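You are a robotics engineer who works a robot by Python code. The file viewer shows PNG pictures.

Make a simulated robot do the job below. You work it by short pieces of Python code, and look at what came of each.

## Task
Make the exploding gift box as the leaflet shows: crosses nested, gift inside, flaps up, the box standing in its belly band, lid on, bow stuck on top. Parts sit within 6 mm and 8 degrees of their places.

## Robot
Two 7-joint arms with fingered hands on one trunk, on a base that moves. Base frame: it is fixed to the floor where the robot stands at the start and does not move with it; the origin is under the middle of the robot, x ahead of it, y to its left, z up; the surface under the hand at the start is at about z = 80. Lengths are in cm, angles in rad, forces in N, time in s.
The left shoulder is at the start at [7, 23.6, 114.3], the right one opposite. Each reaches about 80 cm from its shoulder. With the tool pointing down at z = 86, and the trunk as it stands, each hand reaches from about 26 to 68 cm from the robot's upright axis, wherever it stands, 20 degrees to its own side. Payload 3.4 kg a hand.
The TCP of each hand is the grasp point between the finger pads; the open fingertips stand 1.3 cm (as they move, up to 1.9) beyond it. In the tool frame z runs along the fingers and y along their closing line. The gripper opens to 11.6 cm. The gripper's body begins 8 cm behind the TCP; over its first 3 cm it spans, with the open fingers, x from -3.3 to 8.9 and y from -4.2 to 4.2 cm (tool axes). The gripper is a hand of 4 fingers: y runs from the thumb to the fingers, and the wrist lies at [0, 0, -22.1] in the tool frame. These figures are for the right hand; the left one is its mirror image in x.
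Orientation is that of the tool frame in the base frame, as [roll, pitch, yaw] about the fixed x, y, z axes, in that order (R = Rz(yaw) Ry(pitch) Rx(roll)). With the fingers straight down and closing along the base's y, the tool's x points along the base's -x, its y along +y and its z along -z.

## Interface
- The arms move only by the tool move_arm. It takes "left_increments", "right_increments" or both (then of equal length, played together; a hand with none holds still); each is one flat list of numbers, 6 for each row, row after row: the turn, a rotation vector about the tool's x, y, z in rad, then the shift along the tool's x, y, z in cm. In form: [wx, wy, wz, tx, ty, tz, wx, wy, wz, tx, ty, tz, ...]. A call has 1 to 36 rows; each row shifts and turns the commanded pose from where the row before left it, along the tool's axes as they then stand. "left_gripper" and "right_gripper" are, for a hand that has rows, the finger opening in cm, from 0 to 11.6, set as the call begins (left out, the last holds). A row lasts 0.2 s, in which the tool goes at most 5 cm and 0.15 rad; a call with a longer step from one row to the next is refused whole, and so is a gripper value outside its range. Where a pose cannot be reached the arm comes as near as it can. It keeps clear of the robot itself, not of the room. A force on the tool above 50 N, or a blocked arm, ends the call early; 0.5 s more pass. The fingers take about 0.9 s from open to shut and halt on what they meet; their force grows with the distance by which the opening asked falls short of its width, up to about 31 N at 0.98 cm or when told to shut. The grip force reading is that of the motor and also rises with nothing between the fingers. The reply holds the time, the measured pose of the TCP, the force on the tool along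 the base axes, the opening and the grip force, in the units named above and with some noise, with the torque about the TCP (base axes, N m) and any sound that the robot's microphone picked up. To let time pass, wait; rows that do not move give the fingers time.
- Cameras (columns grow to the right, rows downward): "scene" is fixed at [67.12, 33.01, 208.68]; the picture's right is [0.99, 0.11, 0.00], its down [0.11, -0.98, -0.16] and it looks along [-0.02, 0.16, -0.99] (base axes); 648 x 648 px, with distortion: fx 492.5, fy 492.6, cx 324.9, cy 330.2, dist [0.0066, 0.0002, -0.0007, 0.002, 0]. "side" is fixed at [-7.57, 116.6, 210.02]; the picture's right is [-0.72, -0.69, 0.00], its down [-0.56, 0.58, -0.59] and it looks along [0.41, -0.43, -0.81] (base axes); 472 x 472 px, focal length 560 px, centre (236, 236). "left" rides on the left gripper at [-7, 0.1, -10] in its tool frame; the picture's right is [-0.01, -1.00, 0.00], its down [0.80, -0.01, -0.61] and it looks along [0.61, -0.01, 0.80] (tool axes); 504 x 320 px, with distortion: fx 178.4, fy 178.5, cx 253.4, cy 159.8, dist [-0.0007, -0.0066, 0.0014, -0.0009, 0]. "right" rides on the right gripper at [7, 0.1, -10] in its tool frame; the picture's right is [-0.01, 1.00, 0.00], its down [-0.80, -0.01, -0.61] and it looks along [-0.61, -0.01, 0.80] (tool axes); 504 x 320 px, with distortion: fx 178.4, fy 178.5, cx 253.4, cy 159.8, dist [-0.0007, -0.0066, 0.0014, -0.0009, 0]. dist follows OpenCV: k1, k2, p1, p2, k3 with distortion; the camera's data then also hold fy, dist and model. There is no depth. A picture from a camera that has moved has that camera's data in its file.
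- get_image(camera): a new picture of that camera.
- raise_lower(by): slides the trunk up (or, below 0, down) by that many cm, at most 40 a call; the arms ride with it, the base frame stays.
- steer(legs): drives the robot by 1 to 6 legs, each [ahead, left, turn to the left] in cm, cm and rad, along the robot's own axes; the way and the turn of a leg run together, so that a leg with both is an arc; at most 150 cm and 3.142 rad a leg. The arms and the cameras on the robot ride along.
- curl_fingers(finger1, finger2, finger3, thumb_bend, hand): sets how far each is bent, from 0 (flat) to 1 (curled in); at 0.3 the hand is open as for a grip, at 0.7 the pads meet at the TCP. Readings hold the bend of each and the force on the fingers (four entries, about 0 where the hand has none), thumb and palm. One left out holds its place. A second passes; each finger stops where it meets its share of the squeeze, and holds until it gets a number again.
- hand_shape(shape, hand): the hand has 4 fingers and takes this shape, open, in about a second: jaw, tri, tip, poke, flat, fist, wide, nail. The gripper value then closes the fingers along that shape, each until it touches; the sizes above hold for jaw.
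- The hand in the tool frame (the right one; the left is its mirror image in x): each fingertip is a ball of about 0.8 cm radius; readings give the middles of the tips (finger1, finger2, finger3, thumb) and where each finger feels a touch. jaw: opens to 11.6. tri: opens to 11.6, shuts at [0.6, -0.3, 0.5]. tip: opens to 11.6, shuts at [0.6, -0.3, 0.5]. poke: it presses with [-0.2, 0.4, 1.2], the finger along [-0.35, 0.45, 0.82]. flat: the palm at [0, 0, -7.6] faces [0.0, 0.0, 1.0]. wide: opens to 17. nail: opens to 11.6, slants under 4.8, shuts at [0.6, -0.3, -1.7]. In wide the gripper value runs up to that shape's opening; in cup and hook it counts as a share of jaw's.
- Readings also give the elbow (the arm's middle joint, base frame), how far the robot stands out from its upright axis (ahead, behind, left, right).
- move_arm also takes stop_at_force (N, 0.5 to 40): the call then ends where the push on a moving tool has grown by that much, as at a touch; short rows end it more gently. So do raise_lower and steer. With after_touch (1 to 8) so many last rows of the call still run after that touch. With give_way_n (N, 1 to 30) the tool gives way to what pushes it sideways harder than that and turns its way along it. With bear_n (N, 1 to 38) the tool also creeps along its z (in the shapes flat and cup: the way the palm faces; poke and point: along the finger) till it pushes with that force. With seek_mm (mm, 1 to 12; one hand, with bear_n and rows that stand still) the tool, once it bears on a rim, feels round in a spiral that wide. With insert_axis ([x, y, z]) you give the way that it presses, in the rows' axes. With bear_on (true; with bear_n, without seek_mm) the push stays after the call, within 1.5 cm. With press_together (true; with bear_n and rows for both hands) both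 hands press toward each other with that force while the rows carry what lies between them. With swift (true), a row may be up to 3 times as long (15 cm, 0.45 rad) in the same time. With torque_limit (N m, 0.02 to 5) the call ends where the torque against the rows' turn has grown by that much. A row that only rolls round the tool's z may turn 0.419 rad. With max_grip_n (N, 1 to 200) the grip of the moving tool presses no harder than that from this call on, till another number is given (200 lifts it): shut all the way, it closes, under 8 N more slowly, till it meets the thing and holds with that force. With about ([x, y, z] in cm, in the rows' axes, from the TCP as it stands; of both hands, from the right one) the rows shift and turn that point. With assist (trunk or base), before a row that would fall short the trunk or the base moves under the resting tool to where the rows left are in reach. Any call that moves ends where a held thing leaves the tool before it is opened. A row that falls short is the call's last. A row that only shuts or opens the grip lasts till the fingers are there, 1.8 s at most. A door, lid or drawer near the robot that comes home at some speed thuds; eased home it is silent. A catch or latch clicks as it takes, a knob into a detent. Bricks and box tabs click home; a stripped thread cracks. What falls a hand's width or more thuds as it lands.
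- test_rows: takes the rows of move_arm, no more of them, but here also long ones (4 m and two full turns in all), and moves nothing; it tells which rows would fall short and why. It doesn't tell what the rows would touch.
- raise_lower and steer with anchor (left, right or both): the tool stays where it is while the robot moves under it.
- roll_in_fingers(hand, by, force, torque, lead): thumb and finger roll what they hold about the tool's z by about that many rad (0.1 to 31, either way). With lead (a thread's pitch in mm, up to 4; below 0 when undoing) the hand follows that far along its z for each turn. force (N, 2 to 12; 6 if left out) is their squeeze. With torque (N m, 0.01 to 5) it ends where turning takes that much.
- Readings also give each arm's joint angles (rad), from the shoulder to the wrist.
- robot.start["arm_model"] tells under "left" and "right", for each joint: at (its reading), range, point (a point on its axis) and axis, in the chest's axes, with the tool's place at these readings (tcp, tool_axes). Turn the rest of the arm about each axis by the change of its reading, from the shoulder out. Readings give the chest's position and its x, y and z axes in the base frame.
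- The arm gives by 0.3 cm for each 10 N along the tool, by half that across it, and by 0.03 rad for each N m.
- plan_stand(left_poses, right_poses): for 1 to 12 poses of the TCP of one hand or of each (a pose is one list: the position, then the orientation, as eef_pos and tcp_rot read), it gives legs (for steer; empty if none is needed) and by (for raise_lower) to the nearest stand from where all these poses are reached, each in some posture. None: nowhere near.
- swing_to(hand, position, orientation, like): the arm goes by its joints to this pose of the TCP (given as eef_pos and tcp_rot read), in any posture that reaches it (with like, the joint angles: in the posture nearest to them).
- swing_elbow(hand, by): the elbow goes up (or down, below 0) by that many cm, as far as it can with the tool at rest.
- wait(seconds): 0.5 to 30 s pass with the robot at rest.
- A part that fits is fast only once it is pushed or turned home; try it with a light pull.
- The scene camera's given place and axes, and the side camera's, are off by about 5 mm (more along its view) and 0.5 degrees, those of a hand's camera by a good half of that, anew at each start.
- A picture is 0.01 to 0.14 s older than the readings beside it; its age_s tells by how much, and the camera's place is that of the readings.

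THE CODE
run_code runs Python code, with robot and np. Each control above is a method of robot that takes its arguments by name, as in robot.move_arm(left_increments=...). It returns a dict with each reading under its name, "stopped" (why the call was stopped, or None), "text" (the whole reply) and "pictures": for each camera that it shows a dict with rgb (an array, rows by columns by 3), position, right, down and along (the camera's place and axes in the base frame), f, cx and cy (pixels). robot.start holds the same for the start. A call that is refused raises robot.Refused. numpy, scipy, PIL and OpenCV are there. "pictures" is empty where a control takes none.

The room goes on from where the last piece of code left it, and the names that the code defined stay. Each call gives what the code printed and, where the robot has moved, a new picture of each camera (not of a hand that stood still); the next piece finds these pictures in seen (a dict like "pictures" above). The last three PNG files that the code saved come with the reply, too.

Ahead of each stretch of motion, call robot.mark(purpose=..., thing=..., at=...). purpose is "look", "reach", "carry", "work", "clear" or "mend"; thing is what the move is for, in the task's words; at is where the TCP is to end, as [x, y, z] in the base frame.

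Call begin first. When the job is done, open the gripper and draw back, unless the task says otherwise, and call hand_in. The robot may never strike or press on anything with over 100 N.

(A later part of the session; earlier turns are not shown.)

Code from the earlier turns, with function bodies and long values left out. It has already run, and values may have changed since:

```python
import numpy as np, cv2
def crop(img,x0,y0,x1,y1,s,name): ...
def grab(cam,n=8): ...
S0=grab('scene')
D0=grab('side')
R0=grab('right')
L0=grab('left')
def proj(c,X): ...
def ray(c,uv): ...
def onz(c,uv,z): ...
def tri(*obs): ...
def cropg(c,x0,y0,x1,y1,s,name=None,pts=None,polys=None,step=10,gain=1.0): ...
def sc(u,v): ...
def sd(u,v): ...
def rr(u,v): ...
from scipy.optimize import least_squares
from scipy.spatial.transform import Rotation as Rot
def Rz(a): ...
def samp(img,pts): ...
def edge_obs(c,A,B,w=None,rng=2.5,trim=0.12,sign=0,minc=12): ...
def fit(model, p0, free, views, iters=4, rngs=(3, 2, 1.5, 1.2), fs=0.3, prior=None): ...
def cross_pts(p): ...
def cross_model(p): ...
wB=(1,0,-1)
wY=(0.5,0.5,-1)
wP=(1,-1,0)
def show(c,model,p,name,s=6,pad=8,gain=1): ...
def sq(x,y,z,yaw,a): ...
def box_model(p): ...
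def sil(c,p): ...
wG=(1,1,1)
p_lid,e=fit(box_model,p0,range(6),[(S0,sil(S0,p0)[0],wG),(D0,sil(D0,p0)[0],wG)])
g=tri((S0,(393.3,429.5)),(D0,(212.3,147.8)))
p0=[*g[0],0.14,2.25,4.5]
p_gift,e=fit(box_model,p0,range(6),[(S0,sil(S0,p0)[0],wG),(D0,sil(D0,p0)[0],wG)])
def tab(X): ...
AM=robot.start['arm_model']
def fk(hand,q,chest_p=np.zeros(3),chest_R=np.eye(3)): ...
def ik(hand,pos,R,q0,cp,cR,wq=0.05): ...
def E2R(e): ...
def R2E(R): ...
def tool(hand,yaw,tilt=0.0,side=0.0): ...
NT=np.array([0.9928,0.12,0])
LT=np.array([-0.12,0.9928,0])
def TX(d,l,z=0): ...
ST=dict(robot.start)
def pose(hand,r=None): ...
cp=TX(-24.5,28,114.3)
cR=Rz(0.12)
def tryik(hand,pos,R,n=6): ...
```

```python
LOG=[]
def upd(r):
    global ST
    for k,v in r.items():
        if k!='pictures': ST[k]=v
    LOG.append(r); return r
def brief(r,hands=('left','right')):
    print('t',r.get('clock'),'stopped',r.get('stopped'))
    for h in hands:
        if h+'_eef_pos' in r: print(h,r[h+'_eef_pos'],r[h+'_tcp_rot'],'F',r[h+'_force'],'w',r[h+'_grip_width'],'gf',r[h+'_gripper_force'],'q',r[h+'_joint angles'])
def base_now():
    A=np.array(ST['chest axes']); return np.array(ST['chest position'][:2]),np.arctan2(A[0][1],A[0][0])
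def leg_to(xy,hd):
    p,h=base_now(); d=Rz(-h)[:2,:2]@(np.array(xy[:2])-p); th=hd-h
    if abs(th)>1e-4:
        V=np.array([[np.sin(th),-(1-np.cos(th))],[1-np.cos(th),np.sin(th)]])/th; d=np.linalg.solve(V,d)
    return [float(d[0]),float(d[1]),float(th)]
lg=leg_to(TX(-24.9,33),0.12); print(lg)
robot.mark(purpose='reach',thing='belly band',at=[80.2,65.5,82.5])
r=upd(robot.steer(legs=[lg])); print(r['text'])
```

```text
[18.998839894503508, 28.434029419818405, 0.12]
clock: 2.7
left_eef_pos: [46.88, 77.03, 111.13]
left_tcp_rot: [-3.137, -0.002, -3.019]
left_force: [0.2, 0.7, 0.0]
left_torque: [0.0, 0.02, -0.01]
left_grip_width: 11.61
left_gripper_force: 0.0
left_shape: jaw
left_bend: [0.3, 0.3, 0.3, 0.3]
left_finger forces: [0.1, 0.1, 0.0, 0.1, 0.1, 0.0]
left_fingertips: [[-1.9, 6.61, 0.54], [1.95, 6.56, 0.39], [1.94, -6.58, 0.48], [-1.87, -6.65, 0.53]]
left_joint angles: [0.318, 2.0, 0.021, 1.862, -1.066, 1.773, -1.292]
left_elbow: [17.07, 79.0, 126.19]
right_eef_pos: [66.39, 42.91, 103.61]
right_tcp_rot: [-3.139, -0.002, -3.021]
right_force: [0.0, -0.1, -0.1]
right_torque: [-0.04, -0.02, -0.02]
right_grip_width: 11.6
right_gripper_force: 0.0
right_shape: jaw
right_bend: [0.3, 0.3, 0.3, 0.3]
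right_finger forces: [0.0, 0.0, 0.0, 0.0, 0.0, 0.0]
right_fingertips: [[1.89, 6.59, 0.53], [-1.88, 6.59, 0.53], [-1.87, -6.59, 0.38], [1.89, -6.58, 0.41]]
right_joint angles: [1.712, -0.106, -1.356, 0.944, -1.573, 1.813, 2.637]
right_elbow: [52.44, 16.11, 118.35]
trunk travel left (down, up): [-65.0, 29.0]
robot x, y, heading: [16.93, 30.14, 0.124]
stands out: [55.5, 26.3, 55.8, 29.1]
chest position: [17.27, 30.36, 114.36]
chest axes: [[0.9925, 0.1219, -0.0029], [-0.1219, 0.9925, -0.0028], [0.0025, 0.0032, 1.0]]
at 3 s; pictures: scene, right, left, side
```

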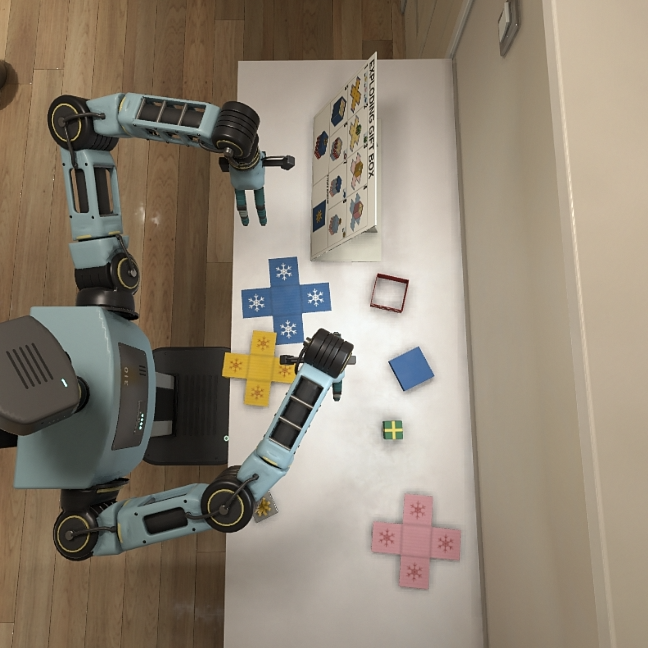

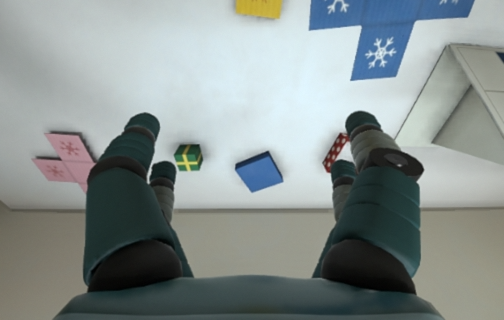

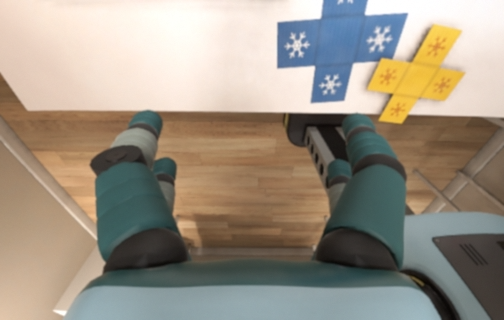

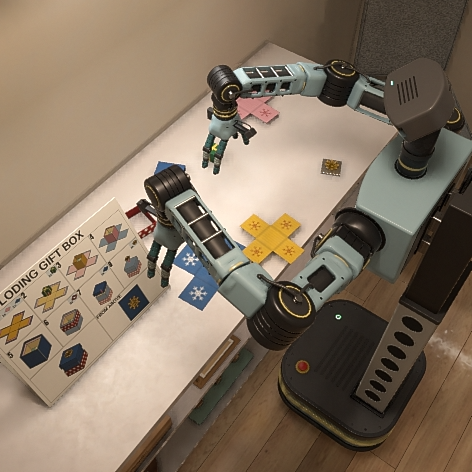

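```python
from scipy.spatial.transform import Slerp, RotationSpline
from scipy.interpolate import PchipInterpolator
def grab(cam,n=8):
    ims=[];ps=[];Rs=[]
    for i in range(n):
        p=robot.get_image(camera=cam)['pictures'][cam]
        ims.append(p['rgb'].astype(np.float32)); ps.append(p['position']); Rs.append(np.array([p['right'],p['down'],p['along']]).T)
    p=dict(p); p['f32']=np.mean(ims,0); p['rgb']=np.clip(p['f32'],0,255).astype(np.uint8)
    p['position']=np.mean(ps,0); R=Rot.from_matrix(np.array(Rs)).mean().as_matrix()
    p['right'],p['down'],p['along']=R.T; p['name']=cam; p['pstd']=np.std(ps,0); p['rstd']=np.std(Rs,0).max()
    return p
S0['name']='scene';D0['name']='side';R0['name']='right';L0['name']='left'
R1=grab('right');L1=grab('left');print(R1['pstd'],R1['rstd'])
CAL={k:np.zeros(6) for k in ('scene','side','left','right')}
def cal(c,d=None,e=None):
    d=CAL[c['name']] if d is None else d
    if e is not None: d=d+e
    o=dict(c); R=np.array([c['right'],c['down'],c['along']]).T
    o['position']=c['position']+R@d[:3]; R=R@Rot.from_rotvec(d[3:]).as_matrix()
    o['right'],o['down'],o['along']=R.T; return o
def path(p0,R0_,wps,n=None,v=4.0,w=0.13,ease=True):
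    P=np.array([p0]+[x[0] for x in wps],float); Rs=Rot.from_matrix(np.array([R0_]+[x[1] for x in wps]))
    seg=np.array([max(np.linalg.norm(P[i+1]-P[i])/(wps[i][2] if len(wps[i])>2 else v),(Rs[i].inv()*Rs[i+1]).magnitude()/w,0.3) for i in range(len(wps))])
    T=np.r_[0,np.cumsum(seg)]
    fp=PchipInterpolator(T,P) if len(P)>2 else (lambda t:P[0]+np.outer(t/T[-1],P[1]-P[0]))
    fr=Slerp(T,Rs)
    N=n or int(np.ceil(T[-1]))+(1 if ease else 0)
    while True:
        wt=np.ones(N)
        if ease and N>=4: wt[0]=0.5;wt[-1]=0.4;wt[-2]=0.8
        t=np.clip(np.cumsum(wt)/wt.sum()*T[-1],0,T[-1])
        Ps=fp(t); RR=fr(t).as_matrix()
        rows=to_rows(p0,R0_,Ps,RR)
        if n or (np.linalg.norm(rows[:,3:],axis=1).max()<4.95 and np.linalg.norm(rows[:,:3],axis=1).max()<0.148): break
        N+=1
    return rows
def to_rows(p,R,Ps,RR):
    rows=[]
    for q,Q in zip(Ps,RR):
        rows.append(np.r_[Rot.from_matrix(R.T@Q).as_rotvec(),R.T@(q-p)]); p,R=q,Q
    return np.array(rows)
def plan(left=None,right=None,**kw):
    W={h:w for h,w in (('left',left),('right',right)) if w}
    n=kw.pop('n',None) or max(len(path(*pose(h),w,**kw)) for h,w in W.items())
    return {h+'_increments':[float(x) for x in path(*pose(h),w,n=n,**kw).ravel()] for h,w in W.items()}
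def test(a):
    r=robot.test_rows(**a); print(len(list(a.values())[0])//6,'rows:',r['text'])
Rb=tool('left',-0.105,0.17)
wl=[([54,63,108],tool('left',-1.6)),([74,64,94],Rb)]
wr=[([72,22,99],tool('right',0.07)),([82,5,92],tool('right',0.02,0.08))]
a=plan(wl,wr); test(a)
test(plan(wl+[([80.2,65.5,82.6],Rb)]))
test(plan(None,wr+[([85,4.7,82.2],tool('right',0.02,0.08))]))
```

```text
[0. 0. 0.] 1.1102230246251565e-16
24 rows: every row is in reach
left fingertips at the last pose, as now bent (base frame): [[71.3, 57.5, 93.3], [75.1, 57.1, 93.9], [76.5, 70.2, 94.0], [72.7, 70.6, 93.4]]
right fingertips at the last pose, as now bent (base frame): [[79.9, 11.3, 91.5], [83.7, 11.4, 91.8], [83.9, -1.8, 91.8], [80.2, -1.9, 91.5]]
27 rows: left hand would fall short: row 24, 25, 26, 27 (row 24: joint 1, 2 at its end (1 is at the shoulder); short by 1.7 cm and 0.0 rad; another posture of the arm reaches the last pose; with assist the robot looks for a place from which the rows are in reach)
left fingertips at the last pose, as now bent (base frame): [[77.6, 59.0, 81.9], [81.3, 58.6, 82.6], [82.7, 71.8, 82.6], [79.0, 72.2, 82.0]]
15 rows: every row is in reach
right fingertips at the last pose, as now bent (base frame): [[82.9, 11.0, 81.7], [86.7, 11.1, 82.0], [87.0, -2.1, 82.0], [83.2, -2.2, 81.7]]
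at 3 s; pictures: scene, side
```

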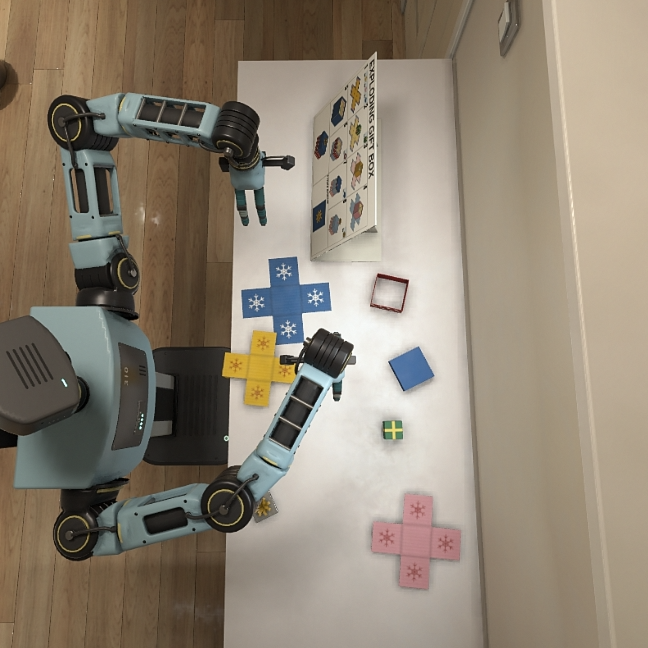

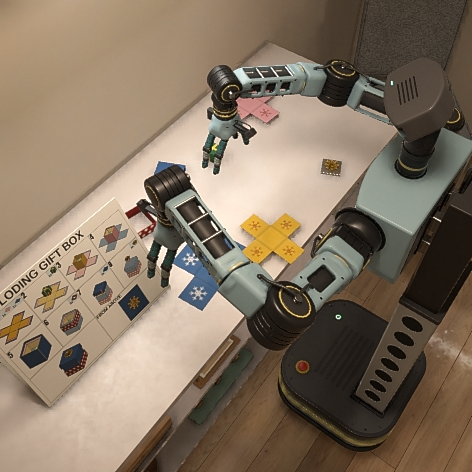

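```python
def chest(): return np.array(ST['chest position']),np.array(ST['chest axes']).T
cp,cR=chest()
q0=np.array(ST['left_joint angles'])
Rb=tool('left',-0.105,0.17)
for tgt in ([66,58,98],[72,61,96],[58,55,100]):
  for qi in ([1.4,0.5,-1.4,1.0,-1.5,1.5,1.0],[1.6,0.6,-1.9,1.0,-1.1,1.3,1.2]):
    q1,e=ik('left',np.array(tgt,float),Rb,np.array(qi),cp,cR,0.1); print(tgt,q1,round(e,3))
    for s in np.linspace(0,1,7):
        p,R,pts=fk('left',q0+s*(q1-q0),cp,cR); print('    tcp',p.round(0),'z',R[:,2].round(2),'elbow',pts[3].round(0),'wrist',pts[5].round(0))
```

```text
[66, 58, 98] [ 1.519  0.884 -1.34   1.736 -1.671  1.626  2.179] 0.001
    tcp [ 47.  77. 111.] z [ 0. -0. -1.] elbow [ 17.  79. 126.] wrist [ 47.  77. 134.]
    tcp [ 48.  78. 107.] z [ 0.06 -0.11 -0.99] elbow [ 17.  81. 121.] wrist [ 47.  81. 129.]
    tcp [ 51.  77. 103.] z [ 0.09 -0.2  -0.98] elbow [ 19.  82. 116.] wrist [ 49.  81. 125.]
    tcp [ 55.  74. 100.] z [ 0.09 -0.24 -0.97] elbow [ 23.  82. 113.] wrist [ 53.  79. 121.]
    tcp [59. 69. 98.] z [ 0.09 -0.23 -0.97] elbow [ 28.  81. 111.] wrist [ 57.  74. 119.]
    tcp [63. 63. 97.] z [ 0.11 -0.15 -0.98] elbow [ 33.  79. 112.] wrist [ 60.  66. 119.]
    tcp [66. 58. 98.] z [ 0.17 -0.02 -0.99] elbow [ 38.  76. 114.] wrist [ 62.  58. 120.]
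[66, 58, 98] [ 1.973  0.868 -1.912  1.736 -1.419  1.363  2.173] 0.001
    tcp [ 47.  77. 111.] z [ 0. -0. -1.] elbow [ 17.  79. 126.] wrist [ 47.  77. 134.]
    tcp [ 48.  78. 107.] z [ 0.08 -0.17 -0.98] elbow [ 17.  81. 121.] wrist [ 46.  81. 128.]
    tcp [ 52.  75. 102.] z [ 0.12 -0.3  -0.95] elbow [ 19.  82. 116.] wrist [ 49.  82. 123.]
    tcp [56. 70. 99.] z [ 0.12 -0.37 -0.92] elbow [ 24.  82. 113.] wrist [ 54.  78. 120.]
    tcp [60. 64. 98.] z [ 0.1  -0.35 -0.93] elbow [ 29.  81. 113.] wrist [ 58.  72. 119.]
    tcp [63. 59. 97.] z [ 0.11 -0.23 -0.97] elbow [ 34.  79. 116.] wrist [ 61.  64. 119.]
    tcp [66. 58. 98.] z [ 0.17 -0.02 -0.99] elbow [ 37.  76. 121.] wrist [ 62.  58. 120.]
[72, 61, 96] [ 1.517  0.758 -1.382  1.403 -1.703  1.558  1.976] 0.001
    tcp [ 47.  77. 111.] z [ 0. -0. -1.] elbow [ 17.  79. 126.] wrist [ 47.  77. 134.]
    tcp [ 49.  79. 107.] z [ 0.08 -0.14 -0.99] elbow [ 18.  81. 120.] wrist [ 47.  82. 129.]
    tcp [ 52.  79. 102.] z [ 0.12 -0.24 -0.96] elbow [ 20.  82. 115.] wrist [ 50.  84. 124.]
    tcp [57. 76. 98.] z [ 0.13 -0.29 -0.95] elbow [ 25.  82. 112.] wrist [ 54.  82. 119.]
    tcp [62. 71. 96.] z [ 0.11 -0.28 -0.95] elbow [ 30.  80. 110.] wrist [ 60.  77. 117.]
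    tcp [67. 66. 95.] z [ 0.11 -0.19 -0.98] elbow [ 36.  77. 111.] wrist [ 65.  70. 116.]
    tcp [72. 61. 96.] z [ 0.17 -0.02 -0.99] elbow [ 41.  74. 114.] wrist [ 68.  61. 118.]
[72, 61, 96] [ 1.909  0.727 -1.969  1.403 -1.36   1.295  1.966] 0.001
    tcp [ 47.  77. 111.] z [ 0. -0. -1.] elbow [ 17.  79. 126.] wrist [ 47.  77. 134.]
    tcp [ 49.  78. 106.] z [ 0.1  -0.21 -0.97] elbow [ 17.  81. 120.] wrist [ 47.  83. 128.]
    tcp [ 53.  76. 101.] z [ 0.14 -0.37 -0.92] elbow [ 20.  82. 115.] wrist [ 50.  84. 121.]
    tcp [59. 71. 97.] z [ 0.12 -0.44 -0.89] elbow [ 26.  81. 112.] wrist [ 56.  81. 117.]
    tcp [64. 65. 95.] z [ 0.09 -0.42 -0.91] elbow [ 32.  80. 112.] wrist [ 62.  74. 115.]
    tcp [68. 61. 94.] z [ 0.09 -0.27 -0.96] elbow [ 37.  77. 115.] wrist [ 66.  67. 116.]
    tcp [72. 61. 96.] z [ 0.17 -0.02 -0.99] elbow [ 40.  73. 121.] wrist [ 68.  61. 118.]
[58, 55, 100] [ 1.548  1.013 -1.299  2.09  -1.584  1.684  2.41 ] 0.001
    tcp [ 47.  77. 111.] z [ 0. -0. -1.] elbow [ 17.  79. 126.] wrist [ 47.  77. 134.]
    tcp [ 47.  77. 107.] z [ 0.03 -0.09 -1.  ] elbow [ 17.  81. 121.] wrist [ 46.  79. 129.]
    tcp [ 49.  75. 104.] z [ 0.05 -0.16 -0.99] elbow [ 19.  82. 117.] wrist [ 48.  78. 126.]
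    tcp [ 52.  71. 101.] z [ 0.06 -0.19 -0.98] elbow [ 22.  82. 114.] wrist [ 50.  75. 123.]
    tcp [ 54.  65. 100.] z [ 0.08 -0.18 -0.98] elbow [ 26.  81. 113.] wrist [ 53.  69. 122.]
    tcp [ 57.  60. 100.] z [ 0.11 -0.12 -0.99] elbow [ 31.  80. 113.] wrist [ 54.  63. 122.]
    tcp [ 58.  55. 100.] z [ 0.17 -0.02 -0.99] elbow [ 35.  78. 115.] wrist [ 54.  55. 122.]
[58, 55, 100] [ 2.02   1.016 -1.822  2.09  -1.428  1.458  2.395] 0.001
    tcp [ 47.  77. 111.] z [ 0. -0. -1.] elbow [ 17.  79. 126.] wrist [ 47.  77. 134.]
    tcp [ 47.  77. 107.] z [ 0.07 -0.13 -0.99] elbow [ 17.  81. 121.] wrist [ 46.  80. 129.]
    tcp [ 50.  73. 103.] z [ 0.1  -0.24 -0.97] elbow [ 18.  82. 117.] wrist [ 48.  79. 125.]
    tcp [ 53.  68. 101.] z [ 0.11 -0.29 -0.95] elbow [ 22.  82. 114.] wrist [ 51.  75. 122.]
    tcp [ 56.  62. 100.] z [ 0.11 -0.28 -0.95] elbow [ 27.  81. 114.] wrist [ 53.  68. 122.]
    tcp [ 57.  57. 100.] z [ 0.12 -0.18 -0.98] elbow [ 31.  80. 117.] wrist [ 54.  61. 122.]
    tcp [ 58.  55. 100.] z [ 0.17 -0.02 -0.99] elbow [ 34.  78. 121.] wrist [ 54.  55. 122.]
at 3 s; pictures: none, as the robot has not moved
```

```python
def move(left=None,right=None,pk=None,**kw):
    a=plan(left,right,**(pk or {})); r=upd(robot.move_arm(**a,**kw))
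    brief(r,[h for h,w in (('left',left),('right',right)) if w])
    return r
robot.mark(purpose='reach',thing='pink cross',at=[82,4.8,91])
r=move(None,[([73,22,99],tool('right',0.07)),([82,4.8,91],tool('right',0.02,0.08))])
print(R2E(tool('right',0.02,0.08)))
R2=grab('right')
robot.mark(purpose='reach',thing='belly band',at=[66,58,98])
r=upd(robot.swing_to(hand='left',position=[66,58,98],orientation=[float(x) for x in R2E(Rb)],like=[1.519,0.884,-1.34,1.736,-1.671,1.626,2.179])); brief(r)
L2=grab('left')
test(plan([([77.5,65,91],Rb),([80.2,65.5,82.6],Rb)]))
cropg(R2,130,30,380,230,5,'a.png',gain=1.3);cropg(L2,0,0,504,320,2.5,'b.png',step=20)
```

```text
t 6.3 stopped None
right [81.91, 4.76, 91.2] [3.138, 0.079, -3.117] F [0.5, 0.0, 0.2] w 11.6 gf 0.1 q [1.497, 0.71, -1.463, 1.016, -1.677, 1.517, 1.972]
[-3.142  0.08  -3.122]
t 9.6 stopped None
left [66.11, 58.06, 98.02] [3.139, -0.169, -0.107] F [0.3, -0.7, -0.7] w 11.61 gf 0.0 q [1.522, 0.887, -1.33, 1.737, -1.667, 1.634, 2.176]
right [81.86, 4.65, 91.11] [3.136, 0.079, -3.117] F [-0.5, 0.0, -0.4] w 11.6 gf 0.0 q [1.501, 0.714, -1.459, 1.021, -1.677, 1.522, 1.972]
7 rows: every row is in reach
left fingertips at the last pose, as now bent (base frame): [[77.6, 59.1, 81.8], [81.4, 58.8, 82.5], [82.7, 71.9, 82.5], [79.0, 72.3, 81.8]]
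at 10 s; pictures: scene, right, left, side, a.png, b.png
```

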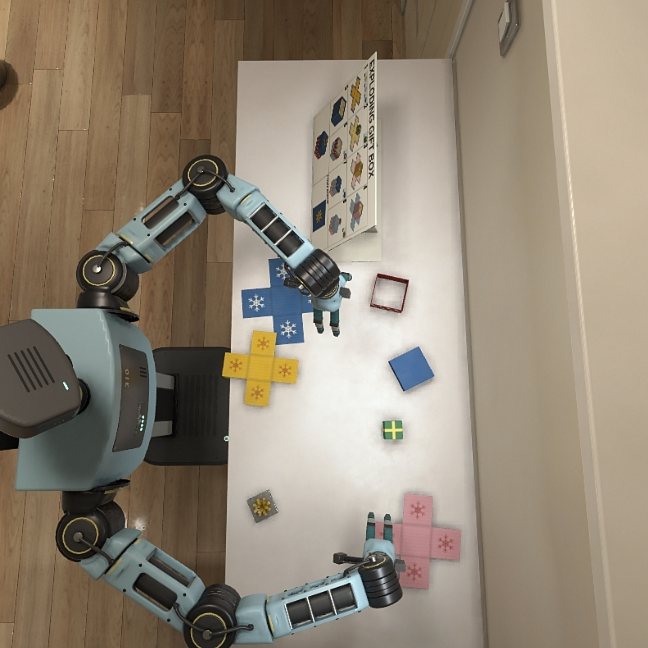

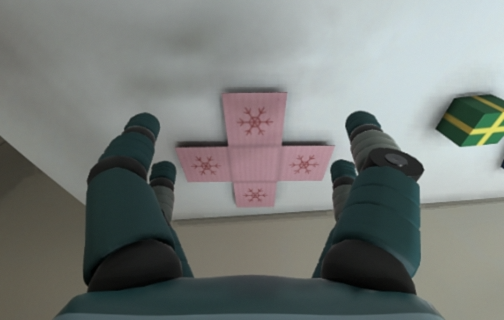

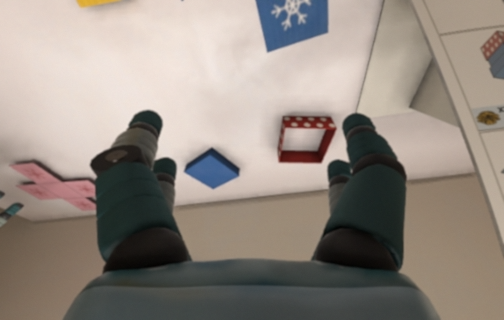

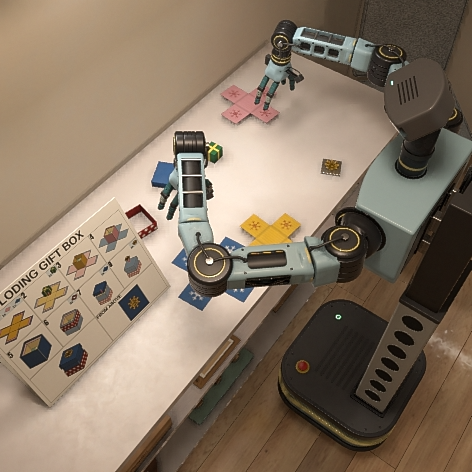

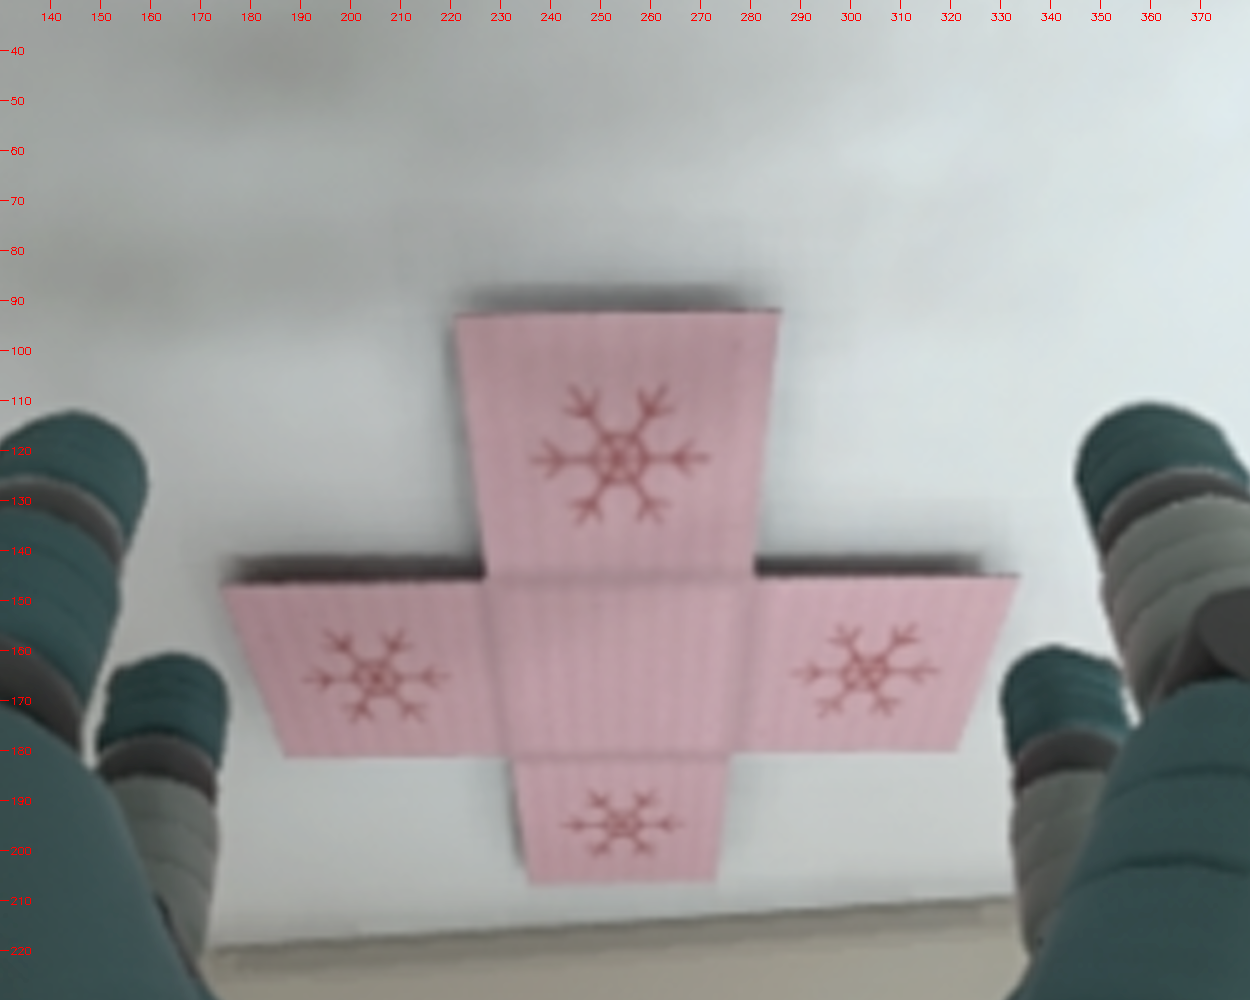

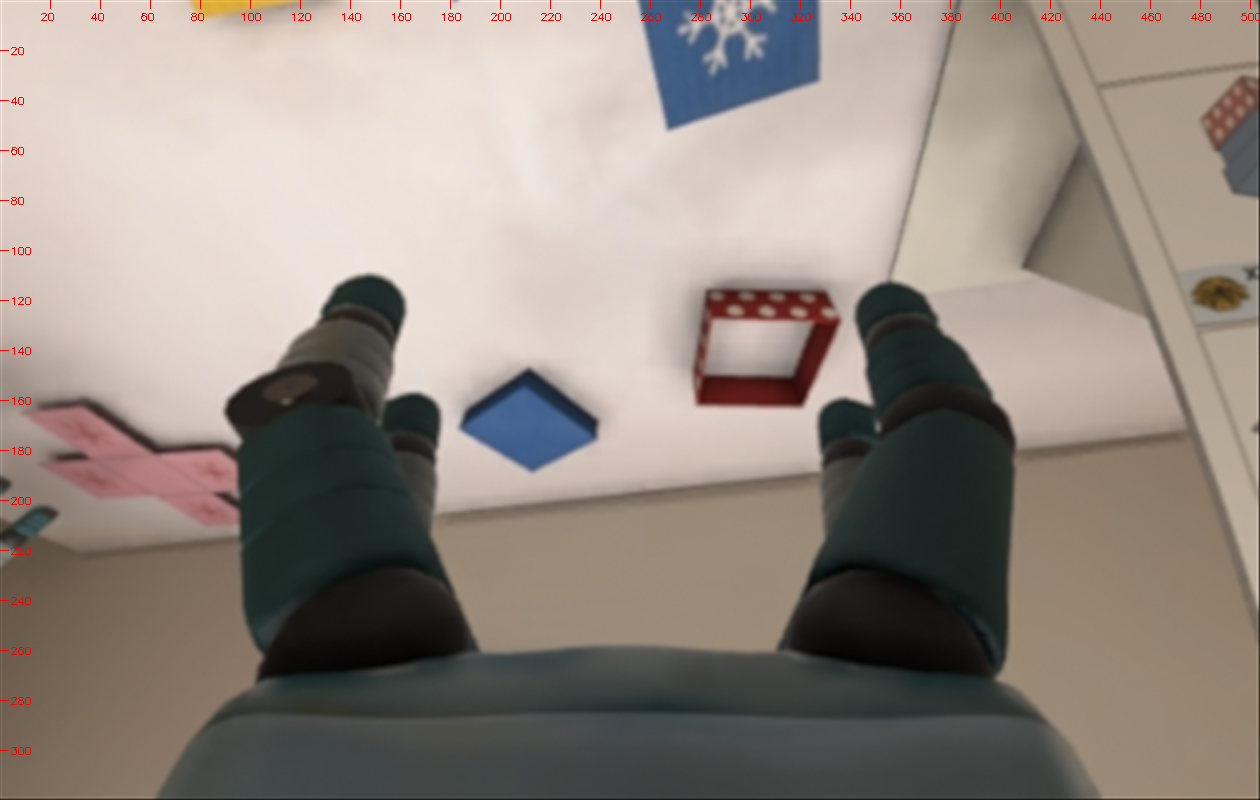

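```python
def handmask(side):
    m=np.zeros((320,504),np.uint8)
    if side=='right':
        cv2.fillPoly(m,[np.int32([[50,320],[80,280],[82,165],[118,128],[130,108],[163,110],[162,155],[180,158],[178,220],[195,272],[308,272],[328,220],[326,156],[346,154],[342,108],[378,107],[390,140],[428,160],[424,280],[456,320]])],1)
    else:
        cv2.fillPoly(m,[np.int32([[55,320],[98,260],[86,155],[120,135],[128,106],[166,106],[164,152],[180,155],[178,215],[195,254],[305,254],[324,215],[323,156],[342,154],[338,109],[374,109],[410,165],[406,265],[446,320]])],1)
    return m
HM={h:handmask(h) for h in ('left','right')}
for c in (R0,R1,R2,L0,L1,L2): c['mask']=HM[c['name']]
def getobs(c,E,idx,w,rng,minc=15):
    cc=cal(c,e=c.get('e')); obs=[]
    for i in (range(len(E)) if idx is None else idx):
        o=edge_obs(cc,E[i][0],E[i][1],w,rng=rng,minc=minc)
        if 'mask' in c: o=[x for x in o if not c['mask'][int(np.clip(x[1][1],0,c['mask'].shape[0]-1)),int(np.clip(x[1][0],0,c['mask'].shape[1]-1))]]
        if len(o)>=2: obs.append((i,np.array([x[0] for x in o]),np.array([x[1] for x in o]),o[0][2]))
    return obs
p0=[80.2,65.5,84.4,-0.105,4.17,3.4]
p_band,e=fit(box_model,p0,[0,1,3,4,5],[(S0,sil(S0,p0)[0],wG)]);print(p_band,e)
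OB={'blue':[cross_model,p_blue.copy(),wB],'yellow':[cross_model,p_yellow.copy(),wY],'pink':[cross_model,p_pink.copy(),wP],
    'lid':[box_model,p_lid.copy(),wG],'gift':[box_model,p_gift.copy(),wG],'band':[box_model,p_band.copy(),wG]}
VIEWS=[(S0,['blue','yellow','pink','lid','gift','band']),(D0,['blue','yellow','pink','lid','gift']),(R0,['yellow','pink','band','blue']),(R1,['blue','pink','lid','gift','yellow']),
       (R2,['pink','gift']),(L0,['blue','yellow']),(L1,['blue','yellow']),(L2,['blue','band','lid','pink'])]
def BA(VIEWS,OB,rngs,verbose=True):
    names=list(OB); cams=list(CAL)
    for rng in rngs:
        obs=[]
        for vi,(c,os_) in enumerate(VIEWS):
            for o in os_:
                m,p,w=OB[o]; idx=sil(c,p)[0] if m is box_model else None
                for x in getobs(c,m(p),idx,w,rng): obs.append((vi,o)+x)
        hv=[vi for vi,(c,_) in enumerate(VIEWS) if c['name'] in('left','right')]
        x0=np.concatenate([OB[o][1] for o in names]+[CAL[k] for k in cams]+[VIEWS[vi][0].get('e',np.zeros(6)) for vi in hv])
        def unpack(x):
            ps={o:x[6*i:6*i+6] for i,o in enumerate(names)}; k=6*len(names)
            cs={c:x[k+6*i:k+6*i+6] for i,c in enumerate(cams)}; k+=24
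            es={vi:x[k+6*i:k+6*i+6] for i,vi in enumerate(hv)}
            return ps,cs,es
        def res(x):
            ps,cs,es=unpack(x); Es={o:OB[o][0](ps[o]) for o in names}
            cc=[cal(c,cs[c['name']],es.get(vi)) for vi,(c,_) in enumerate(VIEWS)]
            r=[]
            for vi,o,i,ts,pt,nn in obs:
                A,B=Es[o][i]; d=(proj(cc[vi],A+ts[:,None]*(B-A))-pt)@nn
                d=np.sign(d)*np.sqrt(2*0.09*(np.sqrt(1+d*d/0.09)-1))
                r.append(d/0.15/np.sqrt(len(ts))*(1 if OB[o][0] is cross_model else 0.6))
            for c in cams: r.append(cs[c]/(np.r_[.5,.5,.8,.009,.009,.009]*(1 if c in('scene','side') else 0.55)))
            for vi in hv: r.append(es[vi]/np.r_[.05,.05,.05,.002,.002,.002])
            return np.concatenate(r)
        s=least_squares(res,x0,x_scale='jac',max_nfev=8); ps,cs,es=unpack(s.x)
        for o in names: OB[o][1]=ps[o].copy()
        for c in cams: CAL[c]=cs[c].copy()
        for vi in hv: VIEWS[vi][0]['e']=es[vi].copy()
    if verbose:
        sd_=np.sqrt(np.diag(np.linalg.pinv(s.jac.T@s.jac)))
        print('cost',s.cost,len(obs))
        for i,o in enumerate(names): print(o,OB[o][1],sd_[6*i:6*i+6])
        for c in cams: print(c,CAL[c])
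        for vi in hv: print(vi,VIEWS[vi][0]['e'])
import time;t=time.time()
for o in OB: OB[o][1][2]-=0.6
CAL['scene']=np.r_[0,0,0.6,0,0,0]; CAL['side']=np.r_[0,0.35,0.5,0,0,0]
BA(VIEWS,OB,(5,3,2,1.2));print(time.time()-t)
def C(c): return cal(c,e=c.get('e'))
def overlay(c,objs,name,box=None,s=3,gain=1):
    pl=[proj(C(c),[a,b]) for m,p in objs for a,b in m(p)]
    h,w=c['rgb'].shape[:2]; box=box or (0,0,w,h)
    return cropg(c,*box,s,name,polys=pl,gain=gain,step=20 if s<5 else 10)
allo=[(v[0],v[1]) for v in OB.values()]
overlay(L2,allo,'a.png',(170,0,370,200),6);overlay(R1,allo,'b.png',(20,0,480,200));overlay(R2,allo,'c.png',(160,70,504,220),4)
```

```text
[80.107 65.214 84.4   -0.114  4.292 -1.41 ] (89, 0.13)
cost 60.574851400561165 176
blue [53.17  61.281 80.204  0.205  3.828 11.731] [0.055 0.048 0.245 0.002 0.009 0.022]
yellow [48.978 42.481 81.373  0.015  3.081  9.574] [0.065 0.058 0.243 0.002 0.008 0.018]
pink [92.422  5.121 81.5    0.023  3.498 10.697] [0.149 0.139 0.288 0.003 0.016 0.034]
lid [87.644 46.747 82.45   0.582  4.277  2.227] [0.098 0.083 0.259 0.008 0.019 0.083]
gift [84.181 30.84  84.186  0.139  2.149  3.903] [0.1   0.088 0.252 0.014 0.013 0.043]
band [79.984 65.845 83.576 -0.116  4.201 -0.226] [0.096 0.077 0.256 0.012 0.039 0.101]
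scene [-0.091 -0.202  0.35   0.001 -0.001 -0.   ]
side [-0.063  0.204 -0.609 -0.003  0.001 -0.005]
left [ 0.058  0.025 -0.208 -0.005  0.003 -0.005]
right [ 0.314 -0.018  0.346 -0.002 -0.001  0.001]
2 [ 0.021 -0.009 -0.027  0.     0.002  0.   ]
3 [-0.011 -0.017  0.029  0.    -0.002 -0.001]
4 [ 0.001  0.025  0.003 -0.001 -0.     0.001]
5 [ 0.001  0.005  0.003 -0.     0.    -0.   ]
6 [ 0.009  0.014 -0.024  0.     0.001  0.   ]
7 [-0.007 -0.018  0.019 -0.001 -0.    -0.001]
37.69010090827942
code3:17: RuntimeWarning: invalid value encountered in cast
  q=np.round((np.array(pl)-[x0,y0])*s*16).astype(np.int32)
at 10 s; pictures: a.png, b.png, c.png
```

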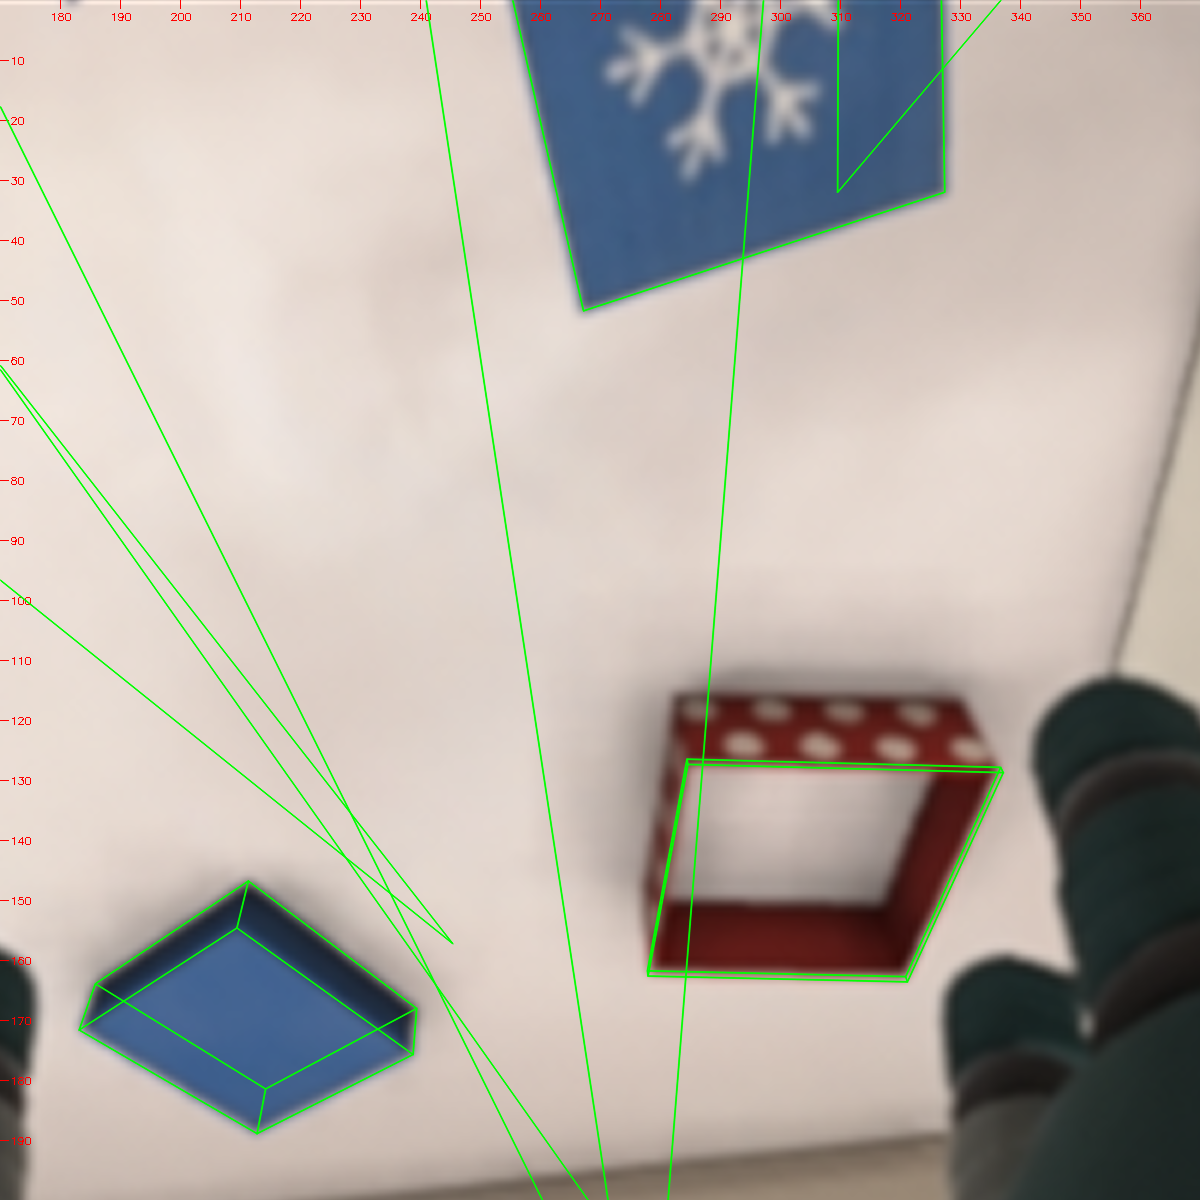

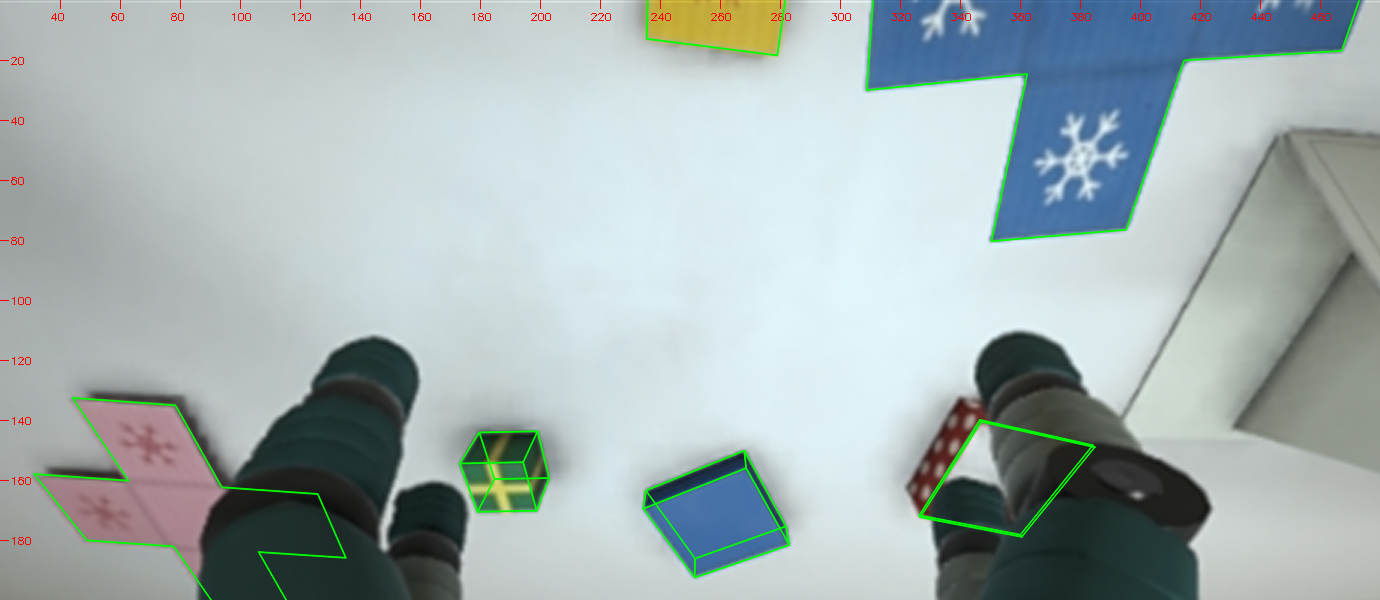

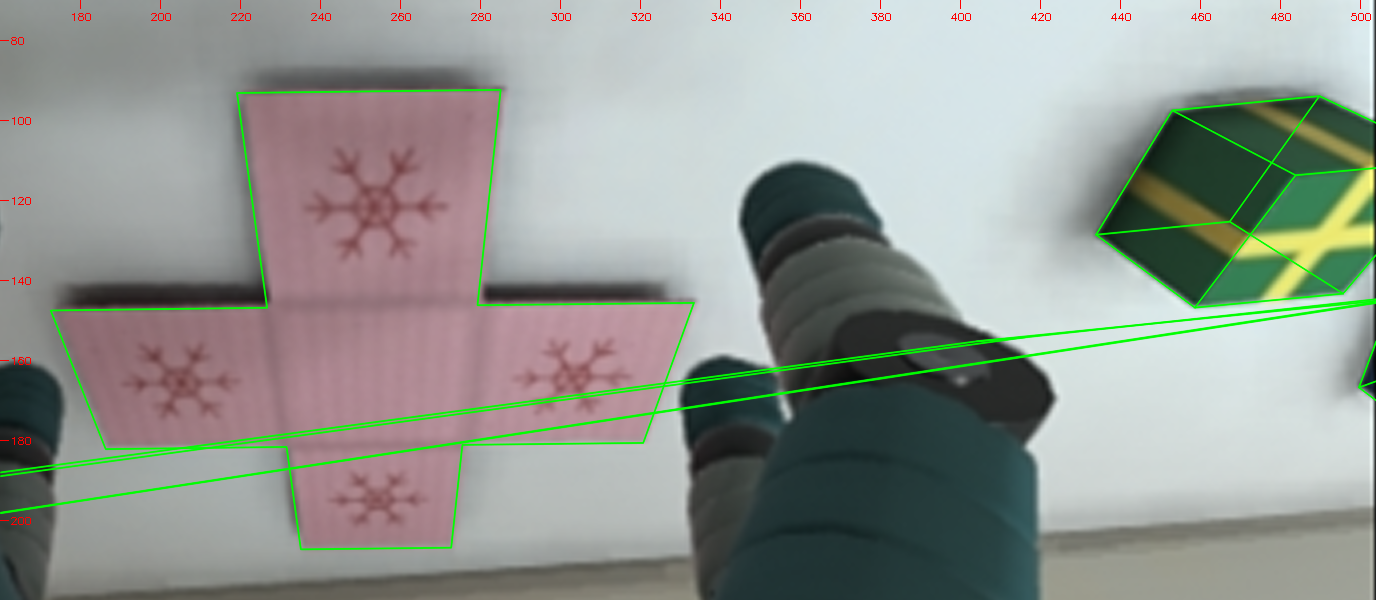

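```python
def overlay(c,objs,name,box=None,s=3,gain=1):
    cc=C(c); pl=[]
    for m,p in objs:
        for a,b in m(p):
            ok=all(((np.array(x)-cc['position'])@cc['along'])>0.35*np.linalg.norm(np.array(x)-cc['position']) for x in (a,b))
            if ok: pl.append(proj(cc,[a,b]))
    h,w=c['rgb'].shape[:2]; box=box or (0,0,w,h)
    return cropg(c,*box,s,name,polys=pl,gain=gain,step=20 if s<5 else 10)
OB['band'][1][5]=3.4
Rb=tool('left',-0.112,0.17)
robot.mark(purpose='reach',thing='belly band',at=[80.0,65.8,82.6])
r=move([([78.6,65.6,89.5],Rb)],left_gripper=10.6)
print(r['left_elbow'],r['left_fingertips'],r['left_bend'])
L3=grab('left')
overlay(L3,[OB['band'][:2]],'a.png',(170,50,340,200),7,gain=1.3)
cropg(L3,170,50,340,200,7,'b.png',gain=1.5)
```

```text
t 12.2 stopped None
left [78.45, 65.62, 89.47] [-3.138, -0.169, -0.108] F [-0.5, 0.3, -0.7] w 10.53 gf 0.0 q [1.44, 0.546, -1.381, 0.878, -1.754, 1.421, 1.66]
[44.15, 69.11, 111.27] [[-1.87, 6.11, 0.52], [1.9, 6.17, 0.51], [1.95, -6.07, 0.45], [-1.87, -6.09, 0.48]] [0.34, 0.34, 0.34, 0.34]
at 12 s; pictures: scene, left, side, a.png, b.png
```

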